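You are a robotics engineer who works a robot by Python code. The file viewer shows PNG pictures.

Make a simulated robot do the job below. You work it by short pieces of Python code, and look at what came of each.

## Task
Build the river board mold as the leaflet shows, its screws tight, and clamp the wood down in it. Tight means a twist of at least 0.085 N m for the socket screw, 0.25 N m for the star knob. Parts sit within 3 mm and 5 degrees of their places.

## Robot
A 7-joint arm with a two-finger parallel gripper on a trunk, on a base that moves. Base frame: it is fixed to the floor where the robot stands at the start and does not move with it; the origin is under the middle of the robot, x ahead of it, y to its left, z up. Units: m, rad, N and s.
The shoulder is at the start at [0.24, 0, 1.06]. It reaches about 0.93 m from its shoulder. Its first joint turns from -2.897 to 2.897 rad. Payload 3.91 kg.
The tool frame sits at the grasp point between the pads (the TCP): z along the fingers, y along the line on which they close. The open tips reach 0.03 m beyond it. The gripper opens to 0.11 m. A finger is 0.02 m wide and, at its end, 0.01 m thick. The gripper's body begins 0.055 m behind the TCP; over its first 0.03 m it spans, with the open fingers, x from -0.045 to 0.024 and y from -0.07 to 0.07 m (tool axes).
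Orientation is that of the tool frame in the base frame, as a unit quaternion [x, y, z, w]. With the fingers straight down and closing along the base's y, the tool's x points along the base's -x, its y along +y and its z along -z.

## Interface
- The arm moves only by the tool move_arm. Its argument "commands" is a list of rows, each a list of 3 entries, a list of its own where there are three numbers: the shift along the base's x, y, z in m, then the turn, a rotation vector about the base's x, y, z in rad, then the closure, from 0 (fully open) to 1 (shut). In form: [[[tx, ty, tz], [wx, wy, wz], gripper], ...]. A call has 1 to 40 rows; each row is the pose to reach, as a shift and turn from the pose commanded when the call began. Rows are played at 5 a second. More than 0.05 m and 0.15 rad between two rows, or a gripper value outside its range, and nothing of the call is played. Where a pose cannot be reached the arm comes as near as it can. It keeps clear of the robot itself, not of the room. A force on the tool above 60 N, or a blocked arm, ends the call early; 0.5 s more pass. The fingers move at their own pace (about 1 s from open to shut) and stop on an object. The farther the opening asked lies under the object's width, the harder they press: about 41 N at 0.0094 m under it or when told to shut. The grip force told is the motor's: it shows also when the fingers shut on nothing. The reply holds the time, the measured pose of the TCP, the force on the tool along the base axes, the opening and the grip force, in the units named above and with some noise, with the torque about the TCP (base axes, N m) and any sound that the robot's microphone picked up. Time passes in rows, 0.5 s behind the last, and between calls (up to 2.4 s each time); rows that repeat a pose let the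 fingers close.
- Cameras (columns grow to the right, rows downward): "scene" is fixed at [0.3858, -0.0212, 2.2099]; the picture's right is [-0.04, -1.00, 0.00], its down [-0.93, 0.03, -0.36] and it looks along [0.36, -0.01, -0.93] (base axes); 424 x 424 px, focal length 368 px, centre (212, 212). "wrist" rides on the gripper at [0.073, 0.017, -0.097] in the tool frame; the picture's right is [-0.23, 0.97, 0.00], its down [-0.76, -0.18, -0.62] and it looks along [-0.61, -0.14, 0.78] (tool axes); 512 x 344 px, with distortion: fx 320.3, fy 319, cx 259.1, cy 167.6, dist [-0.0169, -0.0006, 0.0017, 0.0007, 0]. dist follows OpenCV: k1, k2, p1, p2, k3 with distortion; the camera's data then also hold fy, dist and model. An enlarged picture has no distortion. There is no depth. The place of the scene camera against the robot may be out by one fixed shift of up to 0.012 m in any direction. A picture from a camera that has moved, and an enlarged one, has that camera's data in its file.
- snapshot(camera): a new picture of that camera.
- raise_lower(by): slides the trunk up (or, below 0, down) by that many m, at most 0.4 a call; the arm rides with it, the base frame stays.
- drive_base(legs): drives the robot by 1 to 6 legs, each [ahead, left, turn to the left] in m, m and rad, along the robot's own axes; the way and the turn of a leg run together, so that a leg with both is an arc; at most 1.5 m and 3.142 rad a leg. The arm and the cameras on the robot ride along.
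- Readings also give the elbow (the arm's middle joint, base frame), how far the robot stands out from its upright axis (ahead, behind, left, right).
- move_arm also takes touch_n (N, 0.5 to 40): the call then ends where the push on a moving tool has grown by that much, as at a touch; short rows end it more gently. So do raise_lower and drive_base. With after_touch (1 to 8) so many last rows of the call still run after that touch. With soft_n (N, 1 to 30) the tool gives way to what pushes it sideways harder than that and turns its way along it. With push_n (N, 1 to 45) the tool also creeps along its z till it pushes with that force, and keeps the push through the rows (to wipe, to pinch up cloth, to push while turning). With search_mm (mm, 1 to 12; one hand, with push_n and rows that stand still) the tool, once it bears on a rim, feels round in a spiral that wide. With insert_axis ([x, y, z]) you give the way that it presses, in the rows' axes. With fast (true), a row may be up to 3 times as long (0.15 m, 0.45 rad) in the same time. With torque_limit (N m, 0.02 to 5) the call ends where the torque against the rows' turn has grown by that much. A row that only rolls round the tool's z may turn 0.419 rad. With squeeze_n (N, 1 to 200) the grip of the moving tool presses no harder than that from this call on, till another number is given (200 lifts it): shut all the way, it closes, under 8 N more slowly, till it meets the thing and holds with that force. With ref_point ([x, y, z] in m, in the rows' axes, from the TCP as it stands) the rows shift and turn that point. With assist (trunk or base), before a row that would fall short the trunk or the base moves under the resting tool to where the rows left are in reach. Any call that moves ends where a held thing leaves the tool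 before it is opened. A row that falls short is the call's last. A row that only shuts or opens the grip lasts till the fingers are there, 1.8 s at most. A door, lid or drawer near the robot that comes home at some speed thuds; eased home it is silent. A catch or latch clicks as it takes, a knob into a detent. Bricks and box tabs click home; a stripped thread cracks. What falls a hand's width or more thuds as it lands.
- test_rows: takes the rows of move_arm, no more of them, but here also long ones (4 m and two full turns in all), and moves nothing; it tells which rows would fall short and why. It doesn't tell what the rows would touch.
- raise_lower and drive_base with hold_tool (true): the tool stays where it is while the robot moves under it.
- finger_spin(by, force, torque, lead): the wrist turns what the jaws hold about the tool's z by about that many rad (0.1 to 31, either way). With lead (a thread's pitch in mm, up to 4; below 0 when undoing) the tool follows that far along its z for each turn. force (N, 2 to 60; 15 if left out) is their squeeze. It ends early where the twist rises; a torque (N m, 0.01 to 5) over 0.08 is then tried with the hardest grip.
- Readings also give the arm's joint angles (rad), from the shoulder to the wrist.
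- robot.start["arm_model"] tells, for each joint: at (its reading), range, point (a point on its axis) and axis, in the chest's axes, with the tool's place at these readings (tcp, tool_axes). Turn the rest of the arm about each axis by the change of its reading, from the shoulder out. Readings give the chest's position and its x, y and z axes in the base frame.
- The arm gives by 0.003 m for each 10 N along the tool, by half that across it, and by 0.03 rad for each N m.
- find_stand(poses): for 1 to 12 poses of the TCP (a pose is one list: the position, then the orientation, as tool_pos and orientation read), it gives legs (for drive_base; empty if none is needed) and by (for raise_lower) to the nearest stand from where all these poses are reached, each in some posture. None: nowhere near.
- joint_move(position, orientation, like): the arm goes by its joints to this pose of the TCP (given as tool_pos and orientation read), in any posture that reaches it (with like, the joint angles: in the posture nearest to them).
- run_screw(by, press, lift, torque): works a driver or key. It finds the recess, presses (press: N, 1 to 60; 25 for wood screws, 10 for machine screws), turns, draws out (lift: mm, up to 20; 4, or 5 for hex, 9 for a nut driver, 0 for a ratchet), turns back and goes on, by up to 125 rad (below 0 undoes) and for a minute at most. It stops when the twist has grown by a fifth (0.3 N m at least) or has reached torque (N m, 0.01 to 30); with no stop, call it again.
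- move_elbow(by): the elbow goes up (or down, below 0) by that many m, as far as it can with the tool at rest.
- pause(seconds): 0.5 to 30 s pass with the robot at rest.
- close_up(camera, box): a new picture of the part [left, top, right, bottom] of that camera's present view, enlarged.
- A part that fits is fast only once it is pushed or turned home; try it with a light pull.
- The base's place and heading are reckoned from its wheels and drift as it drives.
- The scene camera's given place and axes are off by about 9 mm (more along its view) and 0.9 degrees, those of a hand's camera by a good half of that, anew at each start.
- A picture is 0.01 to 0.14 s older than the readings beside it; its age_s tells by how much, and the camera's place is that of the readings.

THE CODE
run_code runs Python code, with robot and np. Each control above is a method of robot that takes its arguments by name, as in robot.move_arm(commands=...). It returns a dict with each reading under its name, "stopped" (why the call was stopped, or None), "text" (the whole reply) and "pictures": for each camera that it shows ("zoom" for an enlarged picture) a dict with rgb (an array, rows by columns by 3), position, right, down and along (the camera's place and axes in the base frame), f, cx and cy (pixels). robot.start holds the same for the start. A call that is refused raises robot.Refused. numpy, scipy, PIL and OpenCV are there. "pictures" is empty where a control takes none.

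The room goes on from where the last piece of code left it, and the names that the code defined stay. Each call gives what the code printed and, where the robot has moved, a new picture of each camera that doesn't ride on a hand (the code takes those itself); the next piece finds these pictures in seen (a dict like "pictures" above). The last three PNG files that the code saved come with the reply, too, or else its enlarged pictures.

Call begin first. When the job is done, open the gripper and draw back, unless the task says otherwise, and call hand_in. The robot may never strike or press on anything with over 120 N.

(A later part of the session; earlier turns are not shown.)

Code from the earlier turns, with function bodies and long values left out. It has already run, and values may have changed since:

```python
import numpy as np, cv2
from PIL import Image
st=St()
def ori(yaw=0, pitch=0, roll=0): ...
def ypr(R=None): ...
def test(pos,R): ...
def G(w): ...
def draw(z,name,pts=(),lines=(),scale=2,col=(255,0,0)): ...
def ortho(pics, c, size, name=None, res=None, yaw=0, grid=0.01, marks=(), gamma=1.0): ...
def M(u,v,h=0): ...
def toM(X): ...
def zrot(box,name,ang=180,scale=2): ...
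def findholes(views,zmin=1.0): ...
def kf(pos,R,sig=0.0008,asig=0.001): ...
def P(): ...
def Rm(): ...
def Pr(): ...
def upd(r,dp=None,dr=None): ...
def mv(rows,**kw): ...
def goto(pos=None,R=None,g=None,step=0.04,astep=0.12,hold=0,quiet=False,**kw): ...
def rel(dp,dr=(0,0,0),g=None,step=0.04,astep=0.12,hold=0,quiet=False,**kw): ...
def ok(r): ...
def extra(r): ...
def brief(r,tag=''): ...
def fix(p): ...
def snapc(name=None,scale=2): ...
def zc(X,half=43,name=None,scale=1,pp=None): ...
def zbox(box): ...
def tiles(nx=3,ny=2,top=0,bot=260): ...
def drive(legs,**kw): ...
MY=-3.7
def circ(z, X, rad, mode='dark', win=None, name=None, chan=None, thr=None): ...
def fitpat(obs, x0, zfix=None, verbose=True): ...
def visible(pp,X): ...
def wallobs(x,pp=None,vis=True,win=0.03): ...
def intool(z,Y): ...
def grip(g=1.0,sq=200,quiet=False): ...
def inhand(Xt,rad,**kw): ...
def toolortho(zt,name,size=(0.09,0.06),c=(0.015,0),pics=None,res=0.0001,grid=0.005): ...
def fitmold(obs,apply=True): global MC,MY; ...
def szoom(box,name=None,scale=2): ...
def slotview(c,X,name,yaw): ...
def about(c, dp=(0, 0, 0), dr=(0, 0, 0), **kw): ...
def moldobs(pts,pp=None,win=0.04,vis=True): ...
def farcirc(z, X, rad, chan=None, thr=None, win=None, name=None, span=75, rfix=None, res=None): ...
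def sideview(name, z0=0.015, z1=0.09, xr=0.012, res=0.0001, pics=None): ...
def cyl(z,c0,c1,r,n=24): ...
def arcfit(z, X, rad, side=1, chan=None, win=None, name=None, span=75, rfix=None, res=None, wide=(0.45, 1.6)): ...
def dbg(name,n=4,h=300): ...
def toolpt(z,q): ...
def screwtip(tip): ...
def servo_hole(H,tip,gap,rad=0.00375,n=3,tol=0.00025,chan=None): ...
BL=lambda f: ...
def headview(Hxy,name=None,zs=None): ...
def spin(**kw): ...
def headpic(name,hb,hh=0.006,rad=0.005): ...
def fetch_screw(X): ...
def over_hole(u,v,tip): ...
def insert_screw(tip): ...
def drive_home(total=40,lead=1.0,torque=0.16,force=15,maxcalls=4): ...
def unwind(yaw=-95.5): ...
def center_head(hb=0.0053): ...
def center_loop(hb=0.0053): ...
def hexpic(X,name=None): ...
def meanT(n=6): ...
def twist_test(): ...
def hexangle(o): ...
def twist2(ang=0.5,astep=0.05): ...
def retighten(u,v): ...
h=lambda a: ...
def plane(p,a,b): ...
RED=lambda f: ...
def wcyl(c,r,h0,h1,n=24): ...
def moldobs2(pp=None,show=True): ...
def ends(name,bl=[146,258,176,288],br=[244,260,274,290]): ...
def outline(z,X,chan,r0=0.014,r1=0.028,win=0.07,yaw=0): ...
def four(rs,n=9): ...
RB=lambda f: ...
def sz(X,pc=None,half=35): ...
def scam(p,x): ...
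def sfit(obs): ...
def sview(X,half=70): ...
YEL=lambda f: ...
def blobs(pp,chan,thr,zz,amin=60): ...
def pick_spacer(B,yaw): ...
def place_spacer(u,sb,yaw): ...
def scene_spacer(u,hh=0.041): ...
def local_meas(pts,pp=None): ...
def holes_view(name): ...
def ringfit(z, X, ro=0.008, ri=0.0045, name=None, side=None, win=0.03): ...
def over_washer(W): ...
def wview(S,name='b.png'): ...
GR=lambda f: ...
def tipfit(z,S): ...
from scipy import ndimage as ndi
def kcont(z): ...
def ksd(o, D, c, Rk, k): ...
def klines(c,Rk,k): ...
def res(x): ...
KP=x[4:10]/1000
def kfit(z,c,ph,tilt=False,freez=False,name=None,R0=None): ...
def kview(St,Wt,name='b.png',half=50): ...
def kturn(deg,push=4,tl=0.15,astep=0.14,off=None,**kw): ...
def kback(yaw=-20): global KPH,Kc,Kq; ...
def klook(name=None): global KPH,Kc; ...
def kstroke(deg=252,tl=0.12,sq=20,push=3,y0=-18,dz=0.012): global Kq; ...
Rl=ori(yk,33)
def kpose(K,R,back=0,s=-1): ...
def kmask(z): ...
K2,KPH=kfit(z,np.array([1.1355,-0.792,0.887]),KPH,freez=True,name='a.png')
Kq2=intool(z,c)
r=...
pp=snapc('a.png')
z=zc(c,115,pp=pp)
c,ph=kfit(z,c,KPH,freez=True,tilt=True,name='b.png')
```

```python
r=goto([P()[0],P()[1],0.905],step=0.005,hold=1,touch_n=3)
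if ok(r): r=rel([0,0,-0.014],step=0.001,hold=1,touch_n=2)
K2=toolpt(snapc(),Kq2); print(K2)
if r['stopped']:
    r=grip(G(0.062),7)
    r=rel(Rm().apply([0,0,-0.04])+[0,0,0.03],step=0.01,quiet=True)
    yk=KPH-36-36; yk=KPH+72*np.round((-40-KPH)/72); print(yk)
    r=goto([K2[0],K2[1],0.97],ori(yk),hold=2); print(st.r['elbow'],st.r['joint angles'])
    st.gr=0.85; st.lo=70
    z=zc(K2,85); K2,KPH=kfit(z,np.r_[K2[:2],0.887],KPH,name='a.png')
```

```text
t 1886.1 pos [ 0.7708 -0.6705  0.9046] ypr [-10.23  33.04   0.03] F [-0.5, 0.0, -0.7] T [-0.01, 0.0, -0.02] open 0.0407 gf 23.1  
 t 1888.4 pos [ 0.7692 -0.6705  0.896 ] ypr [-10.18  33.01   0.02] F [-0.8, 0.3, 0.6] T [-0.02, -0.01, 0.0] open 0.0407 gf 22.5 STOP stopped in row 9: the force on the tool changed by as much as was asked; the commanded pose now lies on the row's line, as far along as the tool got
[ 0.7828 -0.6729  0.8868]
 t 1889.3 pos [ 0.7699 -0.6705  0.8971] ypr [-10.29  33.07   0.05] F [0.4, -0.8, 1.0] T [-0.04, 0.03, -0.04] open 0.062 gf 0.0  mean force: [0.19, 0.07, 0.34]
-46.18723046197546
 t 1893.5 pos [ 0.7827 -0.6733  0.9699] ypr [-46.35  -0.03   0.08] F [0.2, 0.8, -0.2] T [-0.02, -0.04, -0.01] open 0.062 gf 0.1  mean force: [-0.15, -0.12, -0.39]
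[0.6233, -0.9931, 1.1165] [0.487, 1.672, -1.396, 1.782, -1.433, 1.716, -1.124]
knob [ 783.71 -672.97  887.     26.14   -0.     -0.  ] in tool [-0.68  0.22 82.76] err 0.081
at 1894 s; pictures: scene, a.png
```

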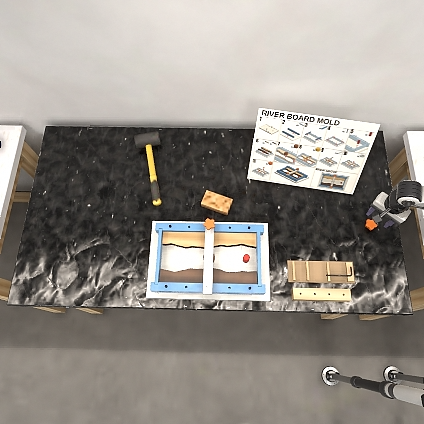

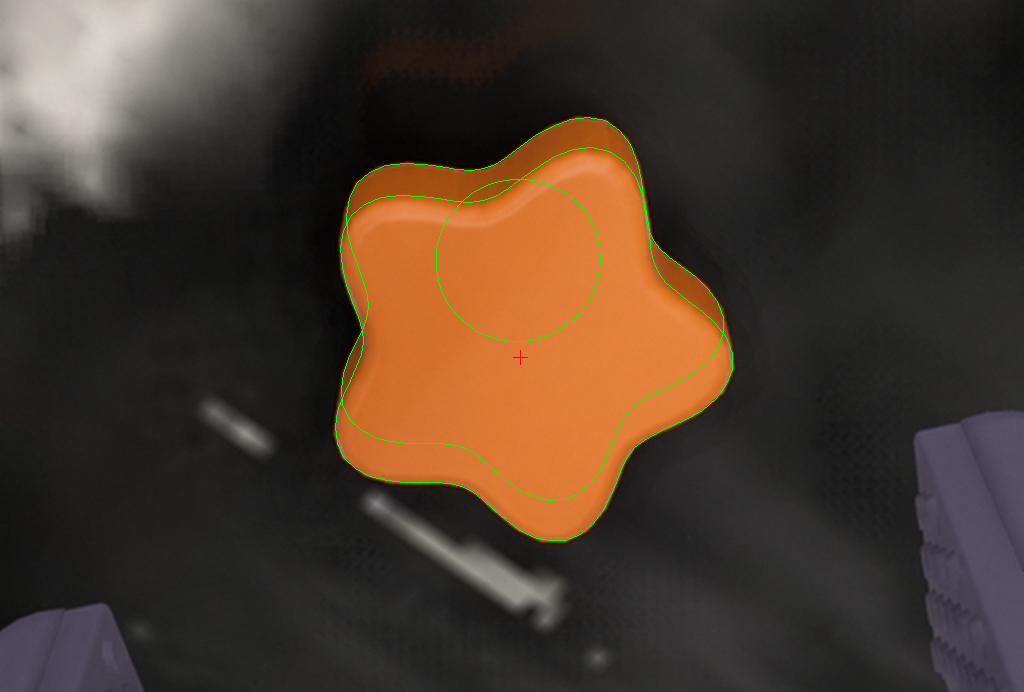

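```python
R=ori(KPH-72)
r=goto([K2[0],K2[1],0.925],R,step=0.012,hold=2,quiet=True)
z=zc(K2,90); K2,KPH=kfit(z,K2,KPH,freez=True)
r=goto([K2[0],K2[1],0.899],R,step=0.005,hold=2,touch_n=3)
z=zc(K2,110); K2,KPH=kfit(z,K2,KPH,freez=True)
q=intool(z,K2)
if ok(r) and np.linalg.norm(q[:2])<0.0012:
    r=grip(G(0.047),7,quiet=True); r=grip(1.0,7); r=grip(1.0,22)
    r=rel([0,0,0.015],step=0.003,hold=3)
    pp=snapc(); c=toolpt(pp,[0,0,0.012]); z=zc(c,110,pp=pp); c,ph=kfit(z,c,KPH,tilt=True,freez=True,name='a.png'); Kq=intool(z,c); Kqr=z['R'].inv()*st.kR
```

```text
knob [ 783.45 -672.35  887.76   26.05   -0.     -0.  ] in tool [ 0.72  0.   37.43] err 0.052
 t 1896.6 pos [ 0.7834 -0.6719  0.8992] ypr [-45.87  -0.01   0.03] F [-0.7, 0.6, 0.2] T [0.01, -0.03, -0.04] open 0.062 gf 0.1  mean force: [0.09, 0.23, -0.28]
knob [ 783.81 -672.44  887.84   26.08   -0.     -0.  ] in tool [-0.87 -0.32 11.49] err 0.086
 t 1900.4 pos [ 0.7833 -0.6709  0.8989] ypr [-45.75   0.03  -0.06] F [-0.2, 0.2, 1.0] T [0.0, 0.01, 0.01] open 0.0412 gf 8.7  mean force: [0.37, -0.01, -0.18]
 t 1901.1 pos [ 0.7833 -0.6709  0.8989] ypr [-45.75   0.03  -0.06] F [0.4, 0.7, 0.5] T [-0.01, -0.01, 0.01] open 0.041 gf 19.5  mean force: [0.23, -0.18, -0.23]
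 t 1902.8 pos [ 0.7834 -0.6709  0.914 ] ypr [-45.67   0.05  -0.12] F [0.0, 0.3, -0.3] T [0.02, 0.0, 0.01] open 0.041 gf 18.3  mean force: [0.01, -0.18, -0.34]
knob [ 784.18 -671.16  902.7    26.54   -0.39   -0.1 ] in tool [-0.95  0.2  11.45] err 0.093
at 1903 s; pictures: scene, a.png
```

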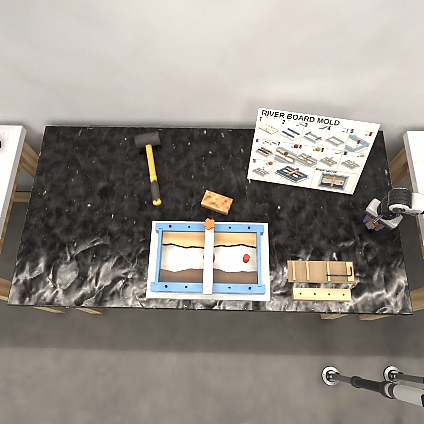

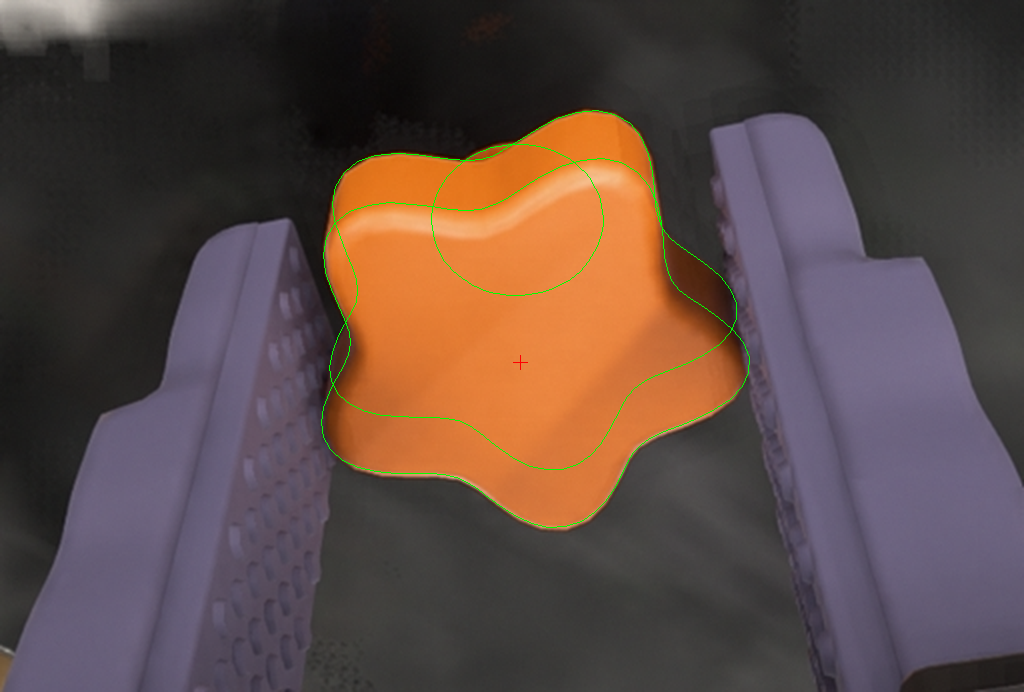

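```python
r=goto([P()[0],P()[1],1.05],step=0.02,quiet=True)
if ok(r): r=goto([0.69,-0.84,1.05],ori(-24),step=0.02)
if ok(r): r=drive([[0,0,0.08],[-0.04,0.64,0]])
if ok(r):
    S=M(-0.11,0,0.068); R=ori(-20)
    r=goto([S[0],S[1],1.05],R,step=0.02,hold=2)
    pp=snapc('a.png'); fitmold(moldobs2(pp))
```

```text
t 1907.3 pos [ 0.6902 -0.8403  1.0503] ypr [-23.95  -0.14  -0.08] F [0.2, 0.6, -0.8] T [0.03, -0.01, -0.05] open 0.041 gf 18.9  
 t 1913.0 pos [ 0.6673 -0.1707  1.0496] ypr [-20.51  -0.11  -0.02] F [0.0, 0.2, -0.7] T [-0.03, 0.03, 0.0] open 0.041 gf 19.0  
base [0.0445, -0.1638, -0.041] chest [0.1849, -0.1706, 1.0791] elbow [0.4786, -0.4672, 1.1729]
 t 1915.2 pos [ 0.6022 -0.0326  1.0493] ypr [-19.96  -0.02   0.12] F [1.4, -0.5, -0.5] T [-0.04, 0.04, -0.01] open 0.041 gf 19.1  mean force: [-0.22, 0.19, -0.24]
(-0.11, -0.075) [ 10.27 -18.67] 9.0 0.025 ; (-0.11, -0.145) [  8.9  -19.08] 9.6 0.007 ; 
mold [ 0.7204 -0.0685 -8.3565] shift [  8.7 -22.1] res [ 0.1  0.2 -0.1 -0.2 -0.3]
at 1915 s; pictures: scene, a.png
```

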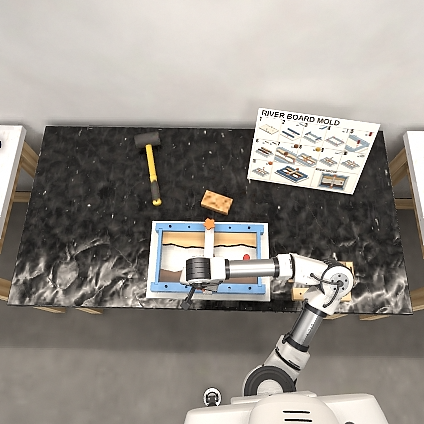

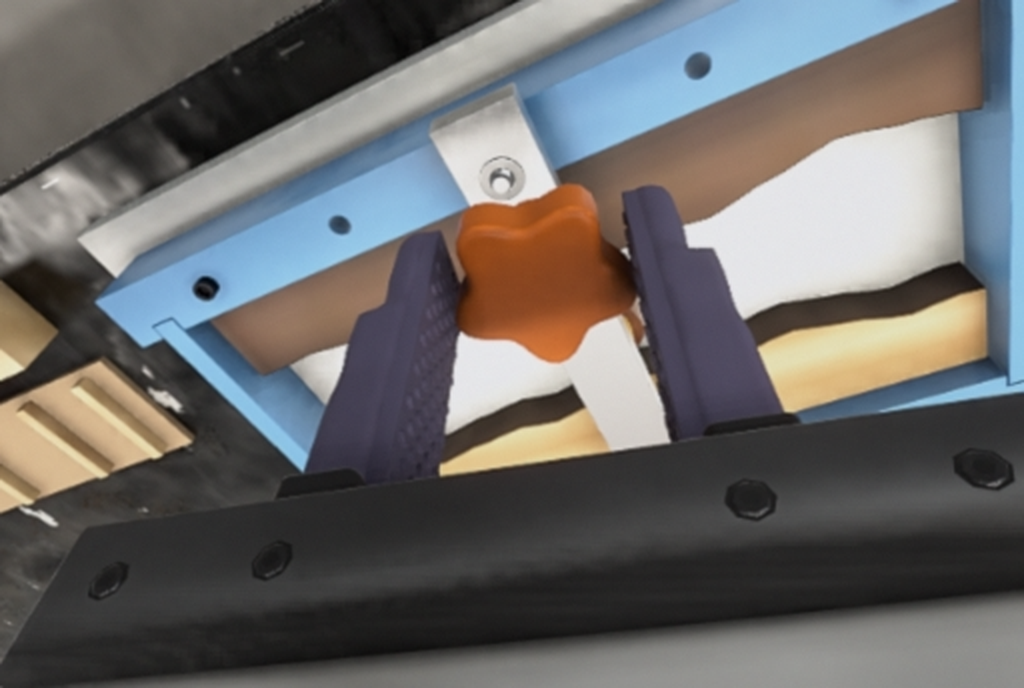

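```python
fitmold(moldobs2(pp))
S=M(-0.11,0,0.068); HB=Kq+[0,0,KP[4]]; T=S-R.apply([Kq[0],Kq[1],0])
r=goto([T[0],T[1],1.04],R,step=0.02,quiet=True)
r=goto([T[0],T[1],1.010],R,step=0.008,hold=3)
z=kview(S,S-[0,0,0.013],'a.png',half=50); Image.fromarray(z['rgb']).resize((1024,692),Image.LANCZOS).save('b.png')
```

```text
(-0.11, 0.075) [0.28 0.66] 9.1 0.027 ; (-0.11, -0.075) [0.05 0.24] 9.0 0.027 ; (-0.11, -0.145) [-0.07 -0.22] 9.6 0.018 ; 
mold [ 0.7206 -0.0684 -8.4468] shift [0.2 0. ] res [ 0.07  0.43  0.01  0.01 -0.07 -0.44 -0.03]
 t 1917.4 pos [ 0.6106 -0.0523  1.0096] ypr [-20.01   0.01  -0.04] F [0.2, -0.9, 0.5] T [0.03, 0.0, -0.01] open 0.041 gf 19.0  mean force: [0.18, 0.17, -0.32]
stud-hub in tool [-0.02  0.8  23.54]
at 1917 s; pictures: scene, a.png, b.png
```

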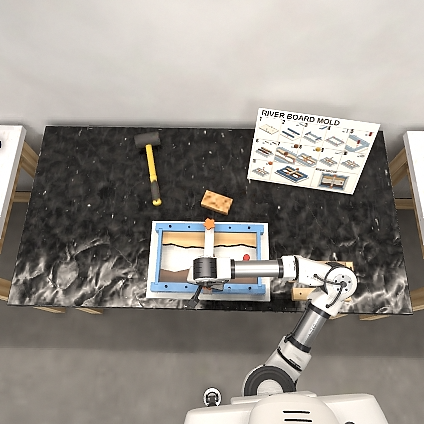

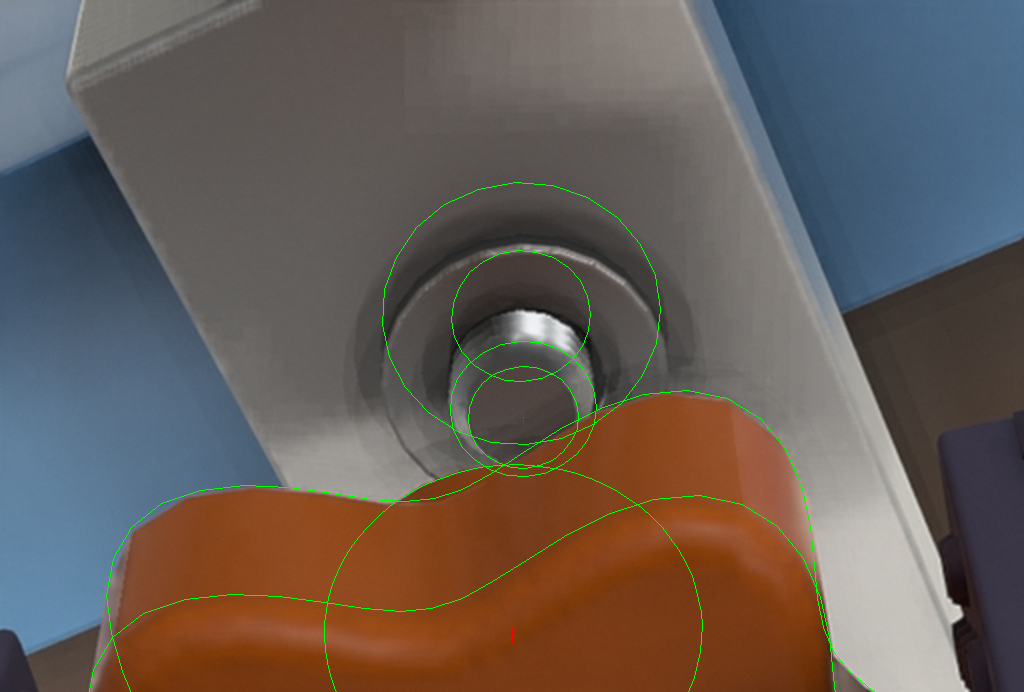

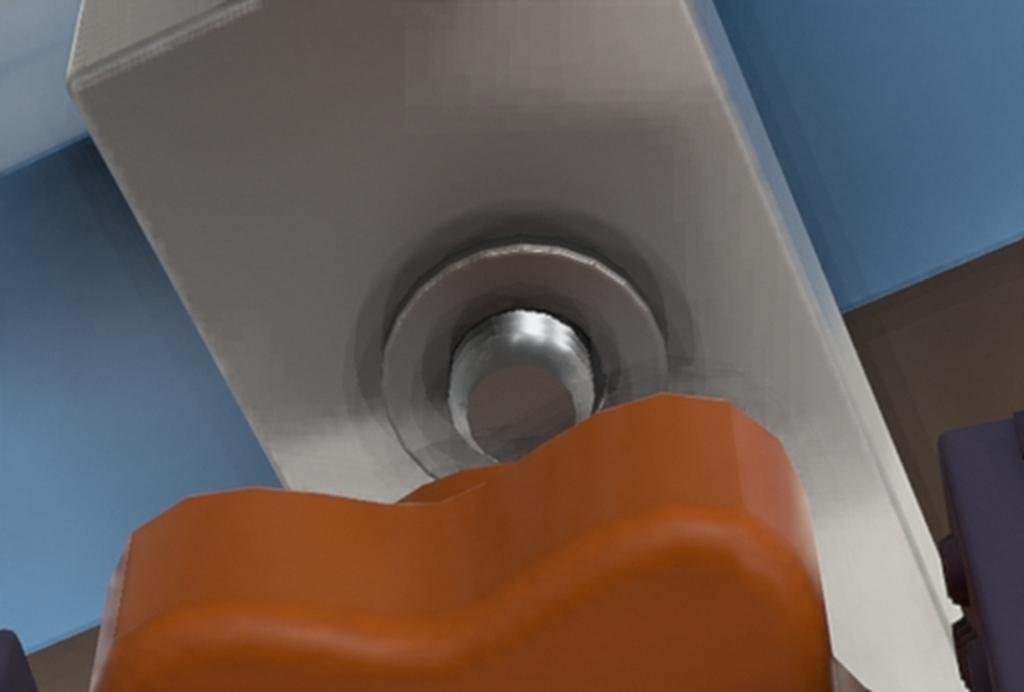

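```python
r=goto([P()[0],P()[1],1.04],step=0.01,quiet=True)
KPk=M(-0.04,0.30,0)
if ok(r): r=goto([KPk[0],KPk[1],1.04],R,step=0.025,quiet=True)
if ok(r): r=goto([KPk[0],KPk[1],0.91],R,step=0.015,hold=1,quiet=True)
if ok(r):
    r=rel([0,0,-0.018],step=0.001,hold=1,touch_n=2)
    if r['stopped']:
        r=grip(G(0.06),7); pp=snapc(); K2=toolpt(pp,Kq); st.gr=0.85; z=zc(K2,110,pp=pp); K2,K2PH=kfit(z,K2,ypr()[0],freez=True)
        r=rel([0,0,0.10],step=0.02,quiet=True)
        Rs=ori(-90+MY,35); X=M(0,0.09,0.115); print(test(X,Rs))
        r=goto(M(0,0.16,0.13),Rs,g=G(0.1),quiet=True); r=goto(X,Rs,step=0.015,hold=2,touch_n=4)
        pp=snapc('a.png'); print(toM(pp['position']))
        z=zc(M(0,0,0.04),150,'b.png',pp=pp,scale=2)
```

```text
t 1927.4 pos [0.7242 0.2341 0.898 ] ypr [-20.04  -0.15   0.21] F [0.0, 0.2, 0.9] T [0.0, -0.01, 0.0] open 0.041 gf 18.7 STOP stopped in row 15: the force on the tool changed by as much as was asked; the commanded pose now lies on the row's line, as far along as the tool got
 t 1928.5 pos [0.724  0.2343 0.8981] ypr [-20.04  -0.15   0.21] F [0.3, -1.0, -0.1] T [-0.01, 0.02, 0.03] open 0.06 gf 0.0  mean force: [0.3, -0.01, -0.01]
knob [725.17 234.1  887.25 -19.84  -0.    -0.  ] in tool [-1.16 -0.21 11.46] err 0.087
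every row is in reach
 t 1936.3 pos [0.7341 0.0204 0.9953] ypr [-98.49  35.2    0.04] F [-0.4, 0.0, -0.7] T [0.0, -0.01, 0.01] open 0.1 gf 0.2  mean force: [0.03, -0.16, -0.68]
[0.0167 0.2121 0.1547]
at 1936 s; pictures: scene, a.png, b.png
```

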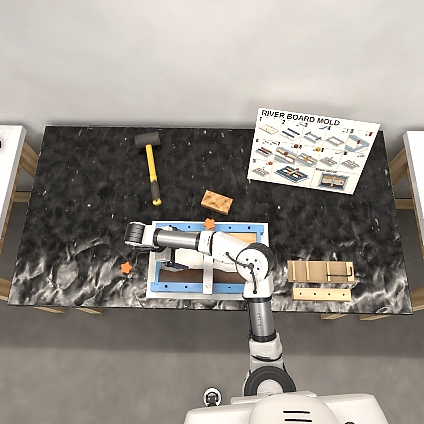

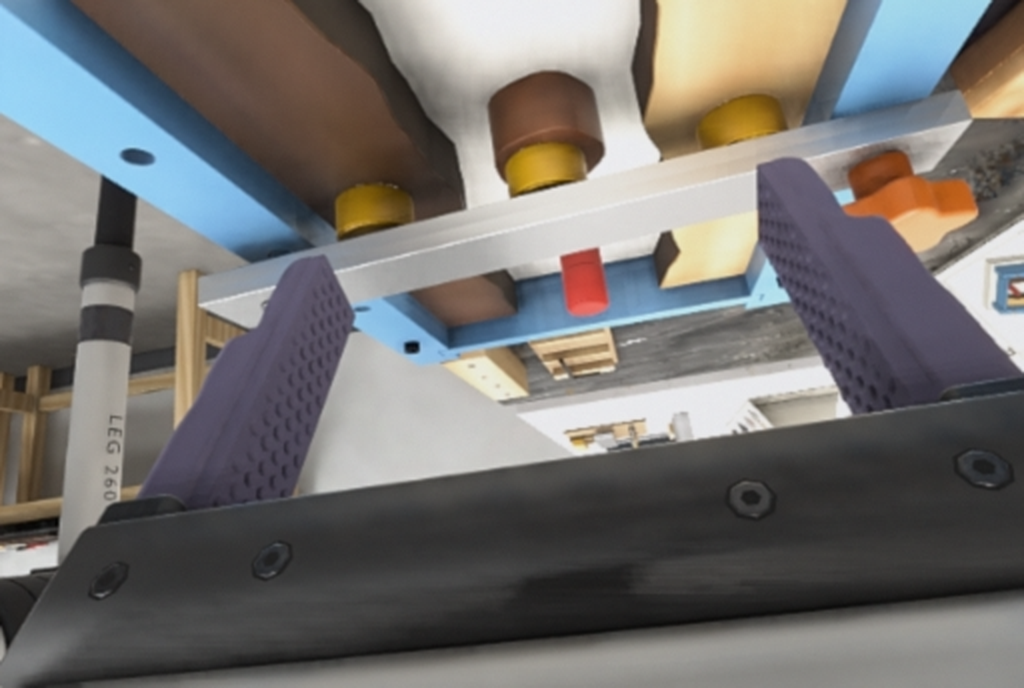

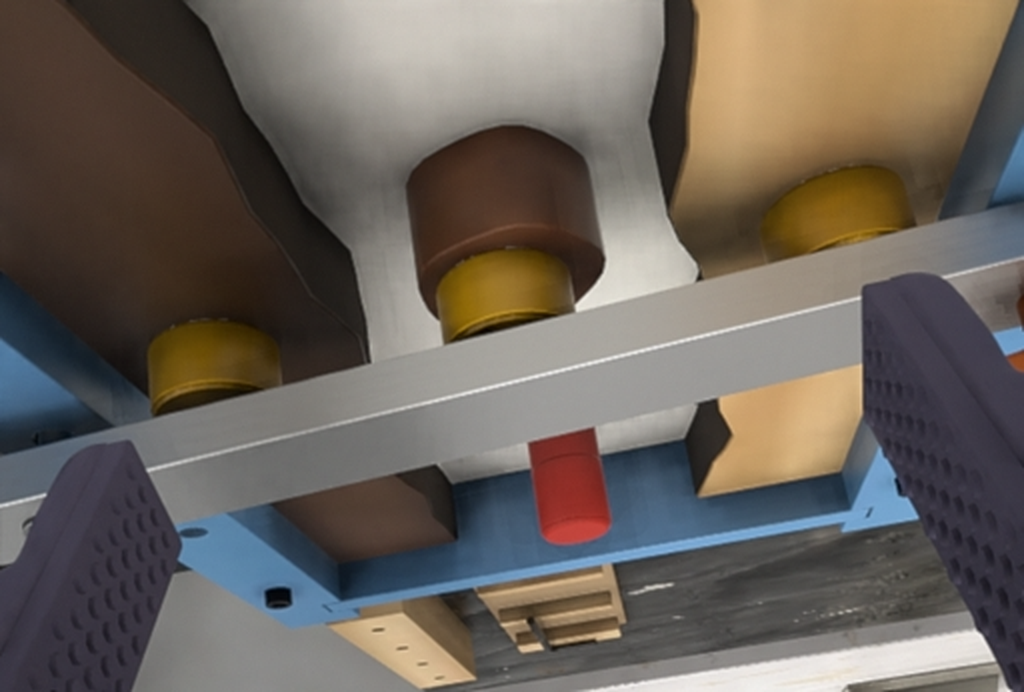

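```python
r=rel([0,0,0.05],step=0.02,quiet=True)
Kc=M(0.11,0,0.081)
r=goto([Kc[0],Kc[1],1.05],ori(-90),g=G(0.058),quiet=True)
r=goto([Kc[0],Kc[1],1.0],ori(-90),step=0.015,hold=2,quiet=True)
st.gr=0.68; st.lo=60
z=zc(Kc,90); Kc,KPH=kfit(z,Kc,0,freez=True,name='a.png'); print(np.round(toM(Kc)*1000,1))
def yawto(yaw):
    # yaw is unwrapped (0 ... -290)
    y0=ypr()[0]; y0=y0-360 if y0>40 else y0
    d=yaw-y0; n=max(1,int(np.ceil(abs(np.radians(d))/0.35)))
    for part in np.array_split(np.arange(n),2 if n>6 else 1):
        r=mv([[[0,0,0],[0,0,float(np.radians(d)/n*(i+1))],st.g] for i in range(len(part))])
        if not ok(r): brief(r); break
    return r
yaw=KPH+36*np.round((-250-KPH)/36); print(yaw); r=yawto(yaw)
r=goto([Kc[0],Kc[1],0.9745],ori(yaw),step=0.006,hold=2,touch_n=3); print(r['joint angles'])
z=klook('b.png'); print(np.round(toM(Kc)*1000,1))
```

```text
knob [828.86 -85.28 960.33  15.68  -0.     0.  ] in tool [-0.82 -0.56 38.93] err 0.092
[109.6  -0.8  79.8]
-236.32241226612592
 t 1945.2 pos [ 0.8287 -0.0851  0.9744] ypr [123.69   0.04   0.29] F [0.5, 0.5, 0.0] T [0.03, -0.02, 0.02] open 0.0575 gf 0.0  mean force: [0.08, 0.02, 0.46]
[0.585, 1.885, -1.637, 1.562, -1.253, 1.518, 1.897]
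knob [828.81 -85.19 961.3  159.61   0.     0.  ] in tool [ 0.41 -0.13 13.39] err 0.095
[109.5  -0.7  80.8]
at 1946 s; pictures: scene, a.png, b.png
```

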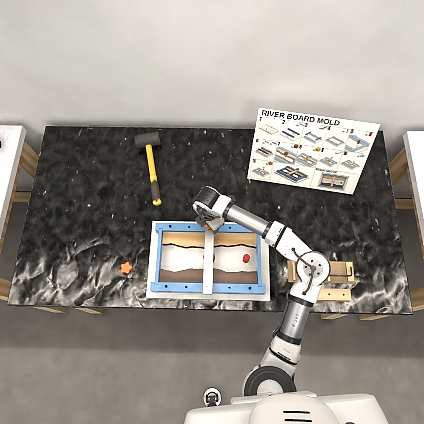

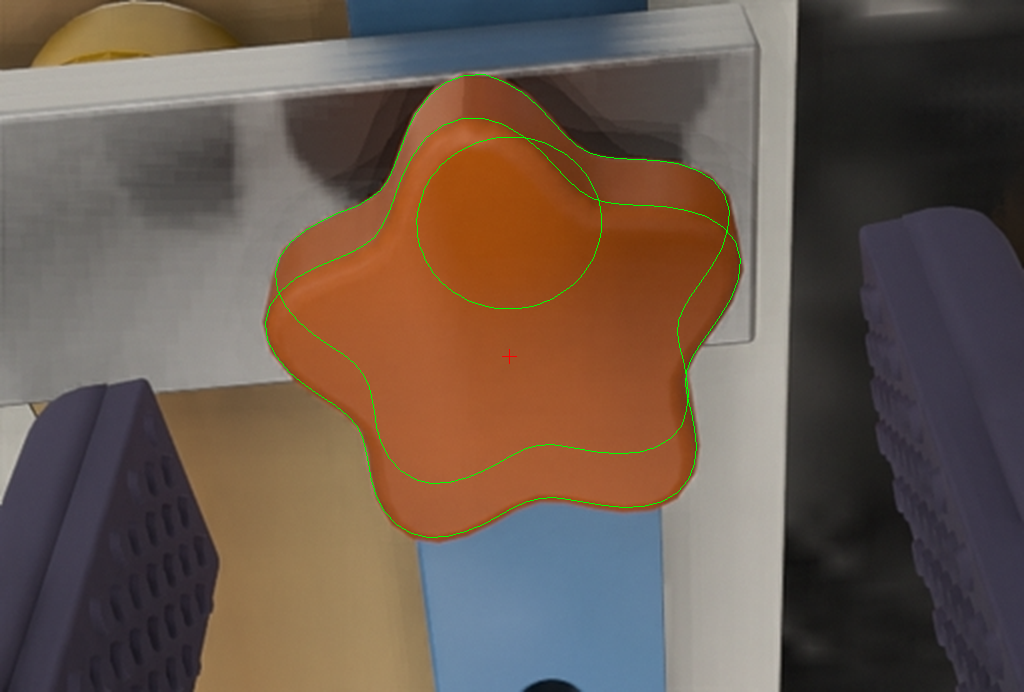

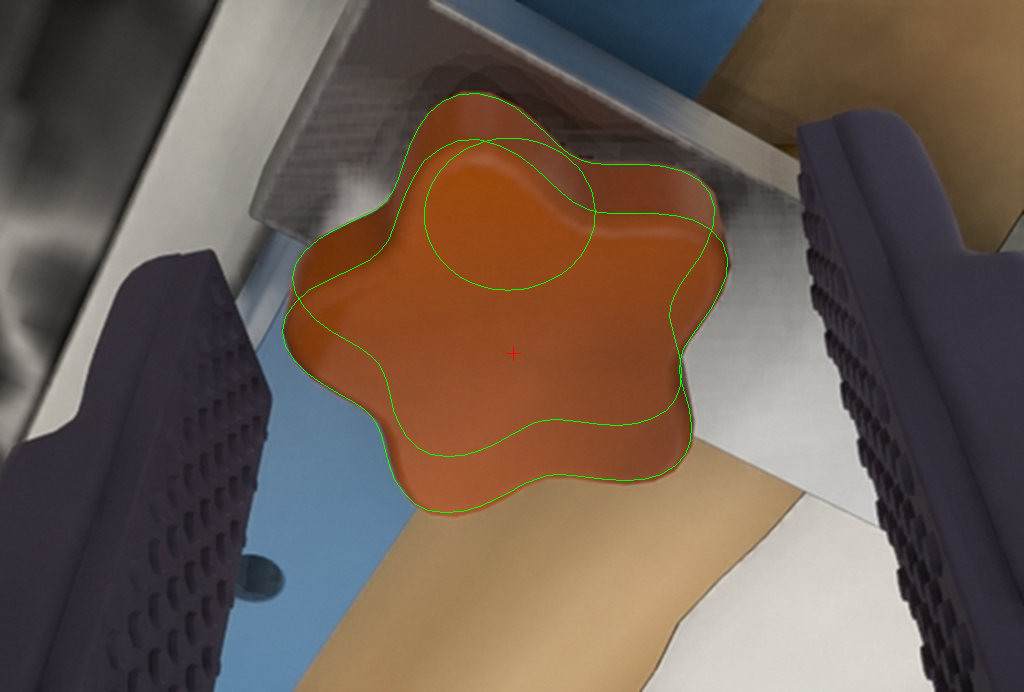

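```python
def kturn2(deg,lead=1.25,tl=0.6,astep=0.3):
    # pure roll about the tool's z, following the thread; deg>0 tightens
    n=int(np.ceil(abs(np.radians(deg))/astep)); ax=Rm().apply([0,0,1]); y0=ypr()[0]
    rows=[[list(map(float,ax*lead*0.001*deg/360*i/n)),list(map(float,ax*np.radians(deg)*i/n)),st.g] for i in range(1,n+1)]
    r=mv(rows+rows[-1:],torque_limit=tl); brief(r); t=(y0-ypr()[0])%360; t=t-360 if (deg<0 or t>340) else t; print('turned',round(t,1),'j7',r['joint angles'][6]); return r,t
def kgrab(y0,sq=20,X=None):
    global Kc,KPH
    yaw=KPH+36*np.round((y0-KPH)/36); yawto(yaw)
    r=goto([Kc[0],Kc[1],Kc[2]+0.013],ori(yaw),step=0.008,hold=2,touch_n=4,quiet=True)
    z=klook(); q=intool(z,Kc); yaw=KPH+36*np.round((yaw-KPH)/36)
    if np.linalg.norm(q[:2])>0.0006 or abs((yaw-ypr()[0]+180)%360-180)>1.5: r=goto([Kc[0],Kc[1],P()[2]],ori(yaw),hold=2,quiet=True)
    r=grip(G(0.046),7,quiet=True); return grip(1.0,sq)
def sideview(u,name):
    r=grip(G(0.06),20,quiet=True)
    r=goto([P()[0],P()[1],1.04],step=0.02,quiet=True); yawto(-90+MY)
    Rs=ori(-90+MY,35); r=goto(M(u,0.045,0.16),Rs,quiet=True); r=goto(M(u,0.045,0.112),Rs,step=0.015,hold=3,quiet=True)
    z=zc(M(u,0,0.06),60); draw(z,name,[],wcyl(M(u,0,0.068),0.003,0,0)+wcyl(M(u,0,0.0556),0.008,0,0))
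    r=goto(M(u,0.045,0.16),Rs,quiet=True); r=goto(M(u,0,0.16),ori(-90+MY),quiet=True); return z
r=grip(G(0.046),7,quiet=True); r=grip(1.0,25)
r,t=kturn2(-216); KFang=t
KF=Kc.copy(); KFPH=KPH-t
sv=[sideview(-0.11,'a.png')]
```

```text
t 1948.6 pos [ 0.8284 -0.0847  0.9746] ypr [123.95   0.03   0.47] F [0.1, -0.3, -0.3] T [0.02, -0.01, 0.03] open 0.041 gf 22.1  mean force: [0.22, 0.33, 0.09]
 t 1951.7 pos [ 0.8286 -0.085   0.9753] ypr [-20.15   0.18  -0.43] F [5.0, -2.2, -0.3] T [0.02, -0.22, -0.06] open 0.041 gf 22.2  
turned -215.9 j7 -1.834
at 1961 s; pictures: scene, a.png
```

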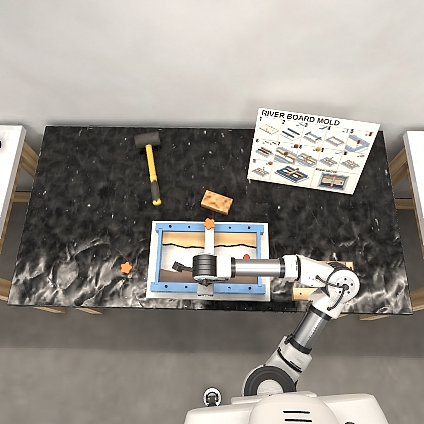

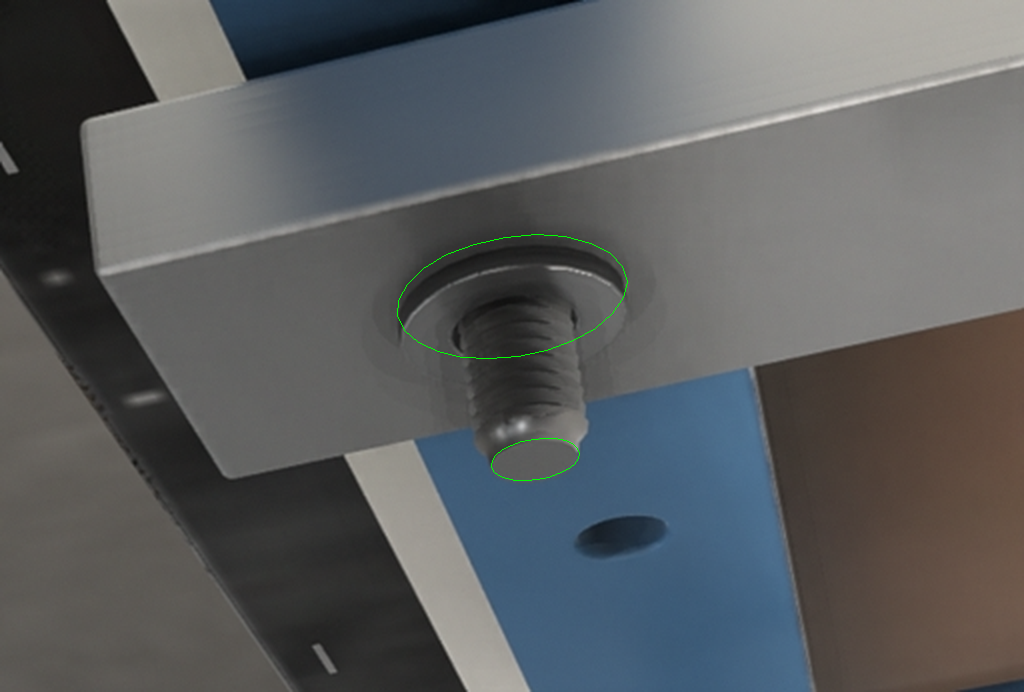

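```python
Kc=KF+[0,0,0.0007]; KPH=KFPH
r=goto([Kc[0],Kc[1],1.04],quiet=True); r=goto([Kc[0],Kc[1],1.0],step=0.02,quiet=True)
r=kgrab(-215)
r,t=kturn2(-180); KFang+=t; KF=Kc.copy(); KFPH=KPH-t
sv.append(sideview(-0.11,'a.png')); print(KFang)
```

```text
knob [827.95 -85.02 960.95 159.41   0.     0.  ] in tool [-0.79 -0.58 14.27] err 0.145
 t 1971.3 pos [ 0.8282 -0.0851  0.9749] ypr [159.33   0.1    0.06] F [-0.5, -3.1, 0.5] T [0.05, 0.0, 0.0] open 0.0409 gf 19.5  mean force: [-0.6, -1.57, 0.05]
 t 1974.0 pos [ 0.8282 -0.0853  0.9755] ypr [-20.62   0.13  -0.09] F [2.7, -3.6, -0.3] T [0.03, -0.03, -0.07] open 0.0409 gf 18.8  
turned -180.0 j7 -1.827
-395.94985940174695
at 1983 s; pictures: scene, a.png
```

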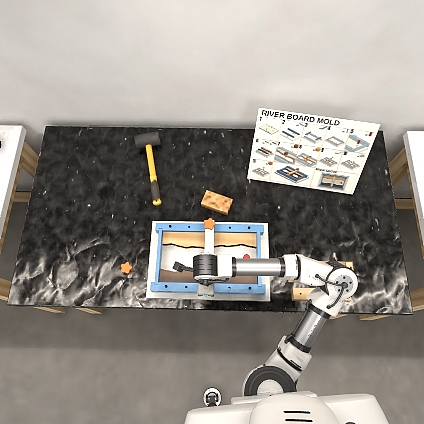

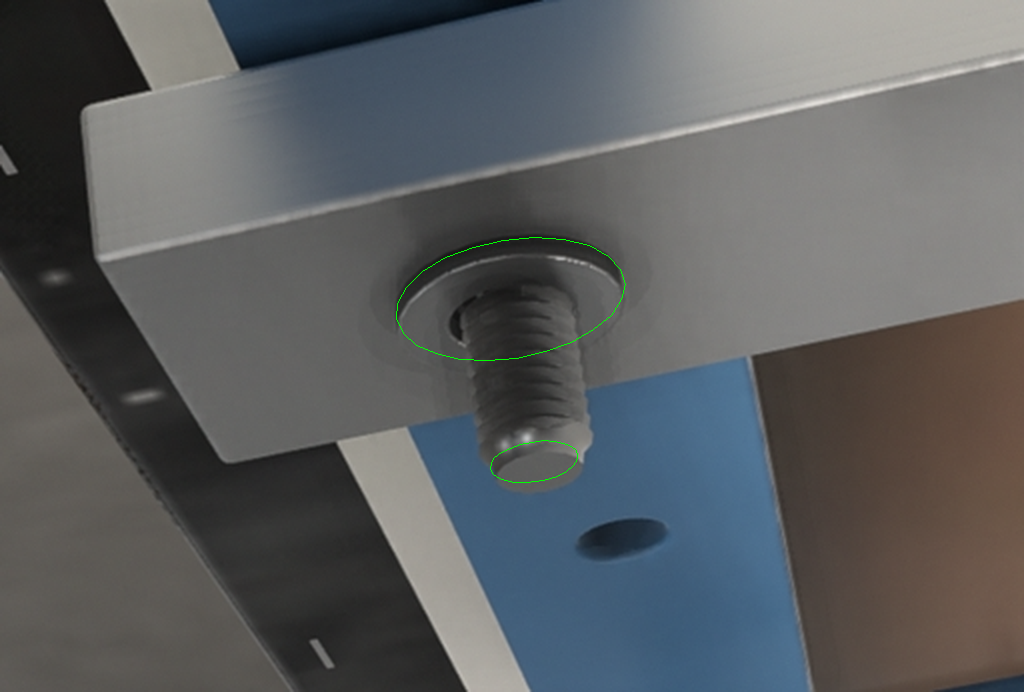

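```python
Kc=KF+[0,0,0.0007]; KPH=KFPH
r=goto([Kc[0],Kc[1],1.04],quiet=True); r=goto([Kc[0],Kc[1],1.0],step=0.02,quiet=True)
r=kgrab(-90)
r,t=kturn2(108,tl=0.15); KFang+=t; KF=Kc.copy(); KFPH=KPH-t
sv.append(sideview(-0.11,'a.png')); print(KFang)
```

```text
knob [828.74 -85.71 961.53 -92.45  -0.     0.  ] in tool [ 0.48  0.85 13.59] err 0.117
 t 1993.2 pos [ 0.8288 -0.0852  0.9749] ypr [-92.44  -0.01   0.32] F [-1.1, 0.2, -0.6] T [0.01, 0.01, 0.03] open 0.041 gf 16.5  mean force: [-0.11, -0.1, 0.3]
 t 1995.0 pos [ 0.8287 -0.0851  0.9745] ypr [159.5   -0.32  -0.17] F [-0.6, 0.1, -0.2] T [-0.07, -0.04, 0.06] open 0.041 gf 16.6  
turned 108.1 j7 1.292
-287.88602601628037
at 2006 s; pictures: scene, a.png
```

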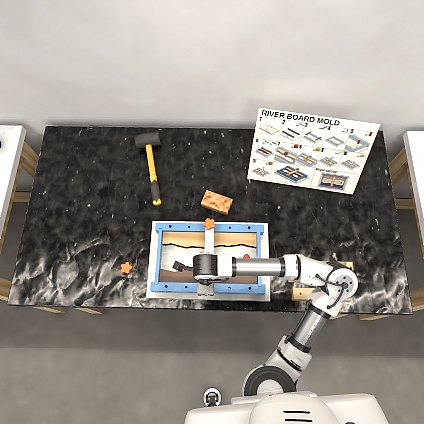

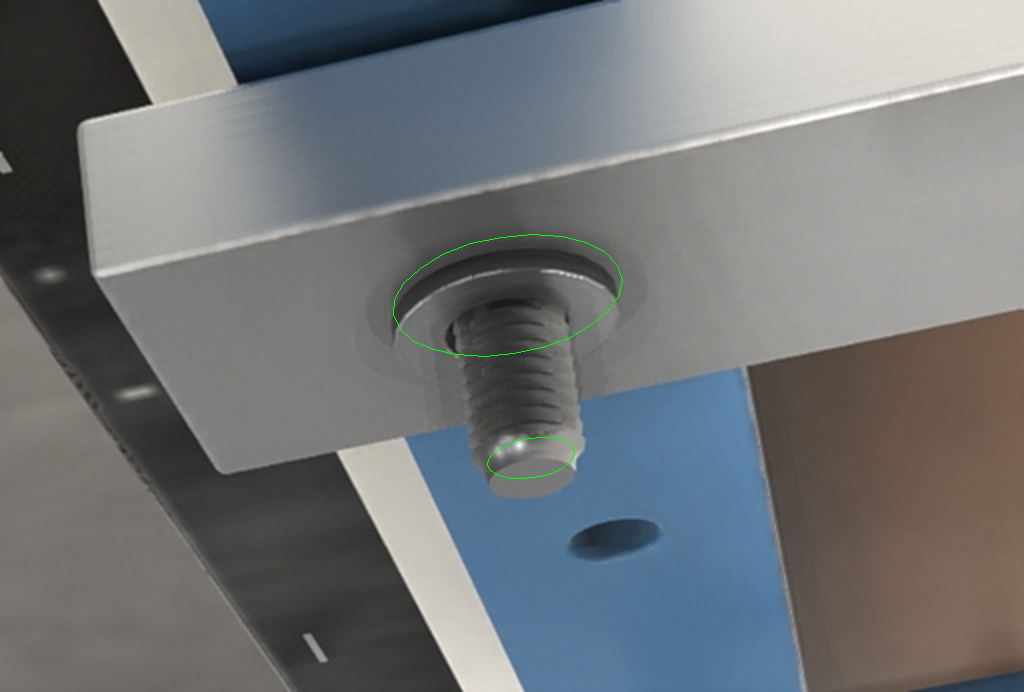

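```python
for z in sv: print(np.round(toM(z['position'])*1000,2), np.round(z['along'],4), z.get('age_s'))
r=goto(M(-0.11,0,0.15),ori(-20),hold=3)
pp=snapc('a.png'); fitmold(moldobs2(pp),apply=False)
z=zc(M(-0.11,0,0.06),50,pp=pp); draw(z,'b.png',[],wcyl(M(-0.11,0,0.068),0.003,0,0)+wcyl(M(-0.11,0,0.056),0.008,0,0))
```

```text
[-93.53 166.52 153.03] [-0.2976 -0.9081 -0.2946] 0.021
[-93.73 167.32 152.2 ] [-0.2936 -0.911  -0.2897] 0.031
[-93.98 167.77 151.54] [-0.2959 -0.9099 -0.2908] 0.041
 t 2008.8 pos [ 0.6118 -0.0519  1.0303] ypr [-20.03   0.31  -0.05] F [0.5, 0.9, 0.3] T [-0.01, 0.01, -0.01] open 0.0598 gf 0.0  mean force: [0.02, 0.11, 0.39]
(-0.11, 0.075) [-0.38 -0.41] 9.1 0.033 ; (-0.11, -0.075) [-0.31 -0.8 ] 9.0 0.025 ; (-0.11, -0.145) [-0.39 -1.13] 9.6 0.006 ; 
mold [ 0.7201 -0.0692 -8.4449] shift [-0.5 -0.7] res [ 0.04  0.37  0.04 -0.02 -0.08 -0.35  0.  ]
at 2009 s; pictures: scene, a.png, b.png
```

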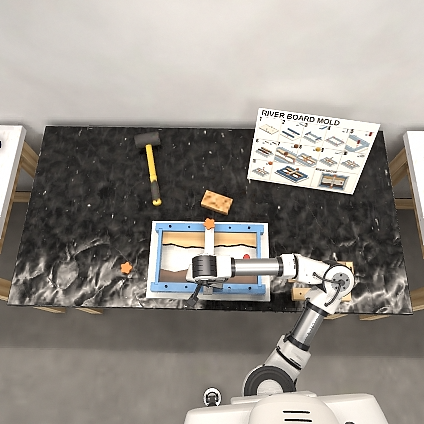

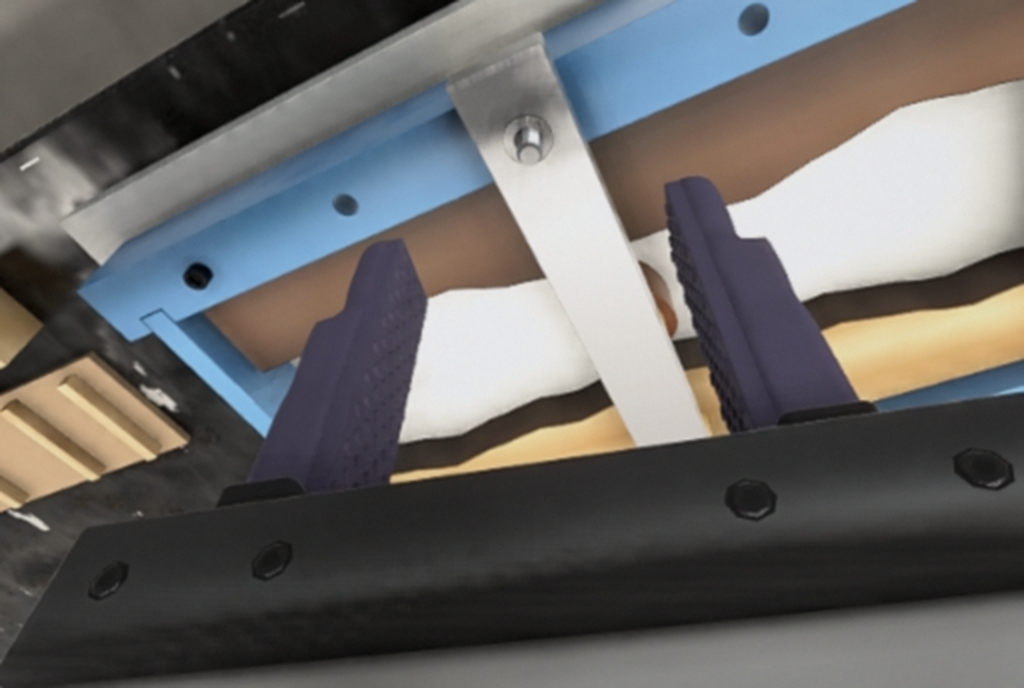

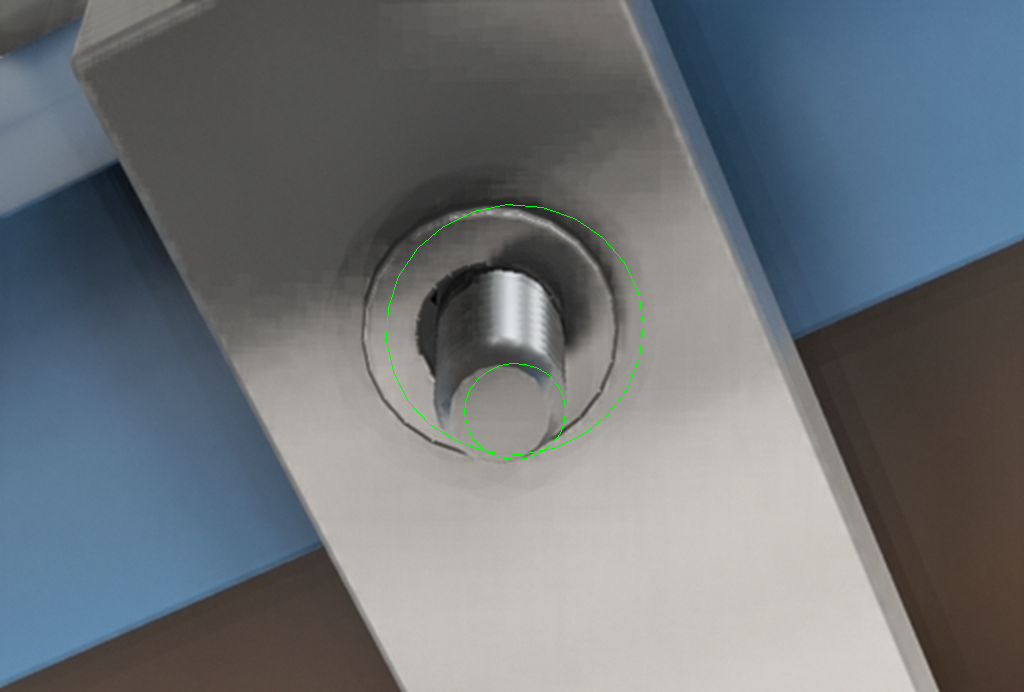

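```python
fitmold(moldobs2(pp,show=False))
R=ori(K2PH+72*np.round((-20-K2PH)/72)); st.gr=0.85; st.lo=70
r=goto([K2[0],K2[1],1.03],R,g=G(0.06),quiet=True)
r=goto([K2[0],K2[1],0.925],R,step=0.02,hold=2,quiet=True)
z=zc(K2,90); K2,KPH=kfit(z,K2,K2PH,freez=True)
r=goto([K2[0],K2[1],0.899],R,step=0.005,hold=2,touch_n=3)
z=zc(K2,110); K2,KPH=kfit(z,K2,KPH,freez=True)
q=intool(z,K2)
if np.linalg.norm(q[:2])>0.0007:
    r=goto([K2[0],K2[1],0.899],R,hold=2,touch_n=3); z=zc(K2,110); K2,KPH=kfit(z,K2,KPH,freez=True); q=intool(z,K2)
if ok(r) and np.linalg.norm(q[:2])<0.0012:
    r=grip(G(0.047),7,quiet=True); r=grip(1.0,7); r=grip(1.0,22)
    r=rel([0,0,0.015],step=0.003,hold=3)
    pp=snapc(); c=toolpt(pp,[0,0,0.012]); z=zc(c,110,pp=pp); c,ph=kfit(z,c,KPH,tilt=True,freez=True,name='a.png'); Kq=intool(z,c); Kqr=z['R'].inv()*st.kR
    S=M(-0.11,0,0.068); HB=Kq+[0,0,KP[4]]; T=S-R.apply([Kq[0],Kq[1],0])
    r=goto([P()[0],P()[1],1.04],step=0.02,quiet=True)
    if ok(r): r=goto([T[0],T[1],1.04],R,step=0.025,quiet=True)
    if ok(r): r=goto([T[0],T[1],1.009],R,step=0.008,hold=3)
    z=kview(S,S-[0,0,0.012],'b.png',half=50)
```

```text
mold [ 0.7201 -0.0692 -8.4427] shift [-0.5 -0.7] res [ 0.04  0.37  0.05 -0.02 -0.09 -0.35  0.  ]
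knob [724.53 234.55 887.58 -19.95  -0.    -0.  ] in tool [ 0.84 -0.55 37.94] err 0.059
 t 2014.5 pos [0.7243 0.2344 0.8987] ypr [-19.8   -0.11  -0.08] F [0.7, 0.1, -0.8] T [0.0, -0.01, 0.0] open 0.0598 gf 0.1  mean force: [0.05, -0.43, 0.39]
knob [724.04 235.14 888.33 -19.93  -0.    -0.  ] in tool [ 0.74  1.   10.53] err 0.079
 t 2015.3 pos [0.7243 0.235  0.8987] ypr [-19.84   0.06  -0.02] F [-0.7, 0.0, 0.2] T [0.01, -0.01, 0.02] open 0.0598 gf 0.0  mean force: [-0.01, 0.23, -0.24]
knob [724.08 234.97 887.86 -19.93  -0.    -0.  ] in tool [ 0.32  0.01 10.89] err 0.08
 t 2019.4 pos [0.7245 0.2348 0.8984] ypr [-19.79   0.15  -0.07] F [1.2, -0.7, -0.5] T [0.0, 0.01, -0.02] open 0.0415 gf 8.6  mean force: [-0.08, 0.12, -0.23]
 t 2020.1 pos [0.7245 0.2348 0.8984] ypr [-19.79   0.15  -0.07] F [-1.4, 0.1, 0.5] T [0.03, -0.02, 0.0] open 0.0408 gf 18.8  mean force: [0.43, -0.02, 0.02]
 t 2021.8 pos [0.7246 0.2351 0.9132] ypr [-19.8    0.19  -0.07] F [-0.2, 1.1, -0.3] T [0.02, -0.01, 0.01] open 0.0408 gf 18.8  mean force: [0.52, -0.32, -0.04]
knob [724.63 235.47 902.5  -19.76  -0.22  -0.65] in tool [ 0.32  0.2  10.92] err 0.088
 t 2028.4 pos [ 0.612  -0.0531  1.009 ] ypr [-19.8   -0.07  -0.01] F [1.1, -0.5, 0.5] T [-0.01, 0.0, 0.02] open 0.0408 gf 18.5  mean force: [-0.09, -0.16, -0.26]
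stud-hub in tool [ 0.21  0.1  23.37]
at 2028 s; pictures: scene, a.png, b.png
```

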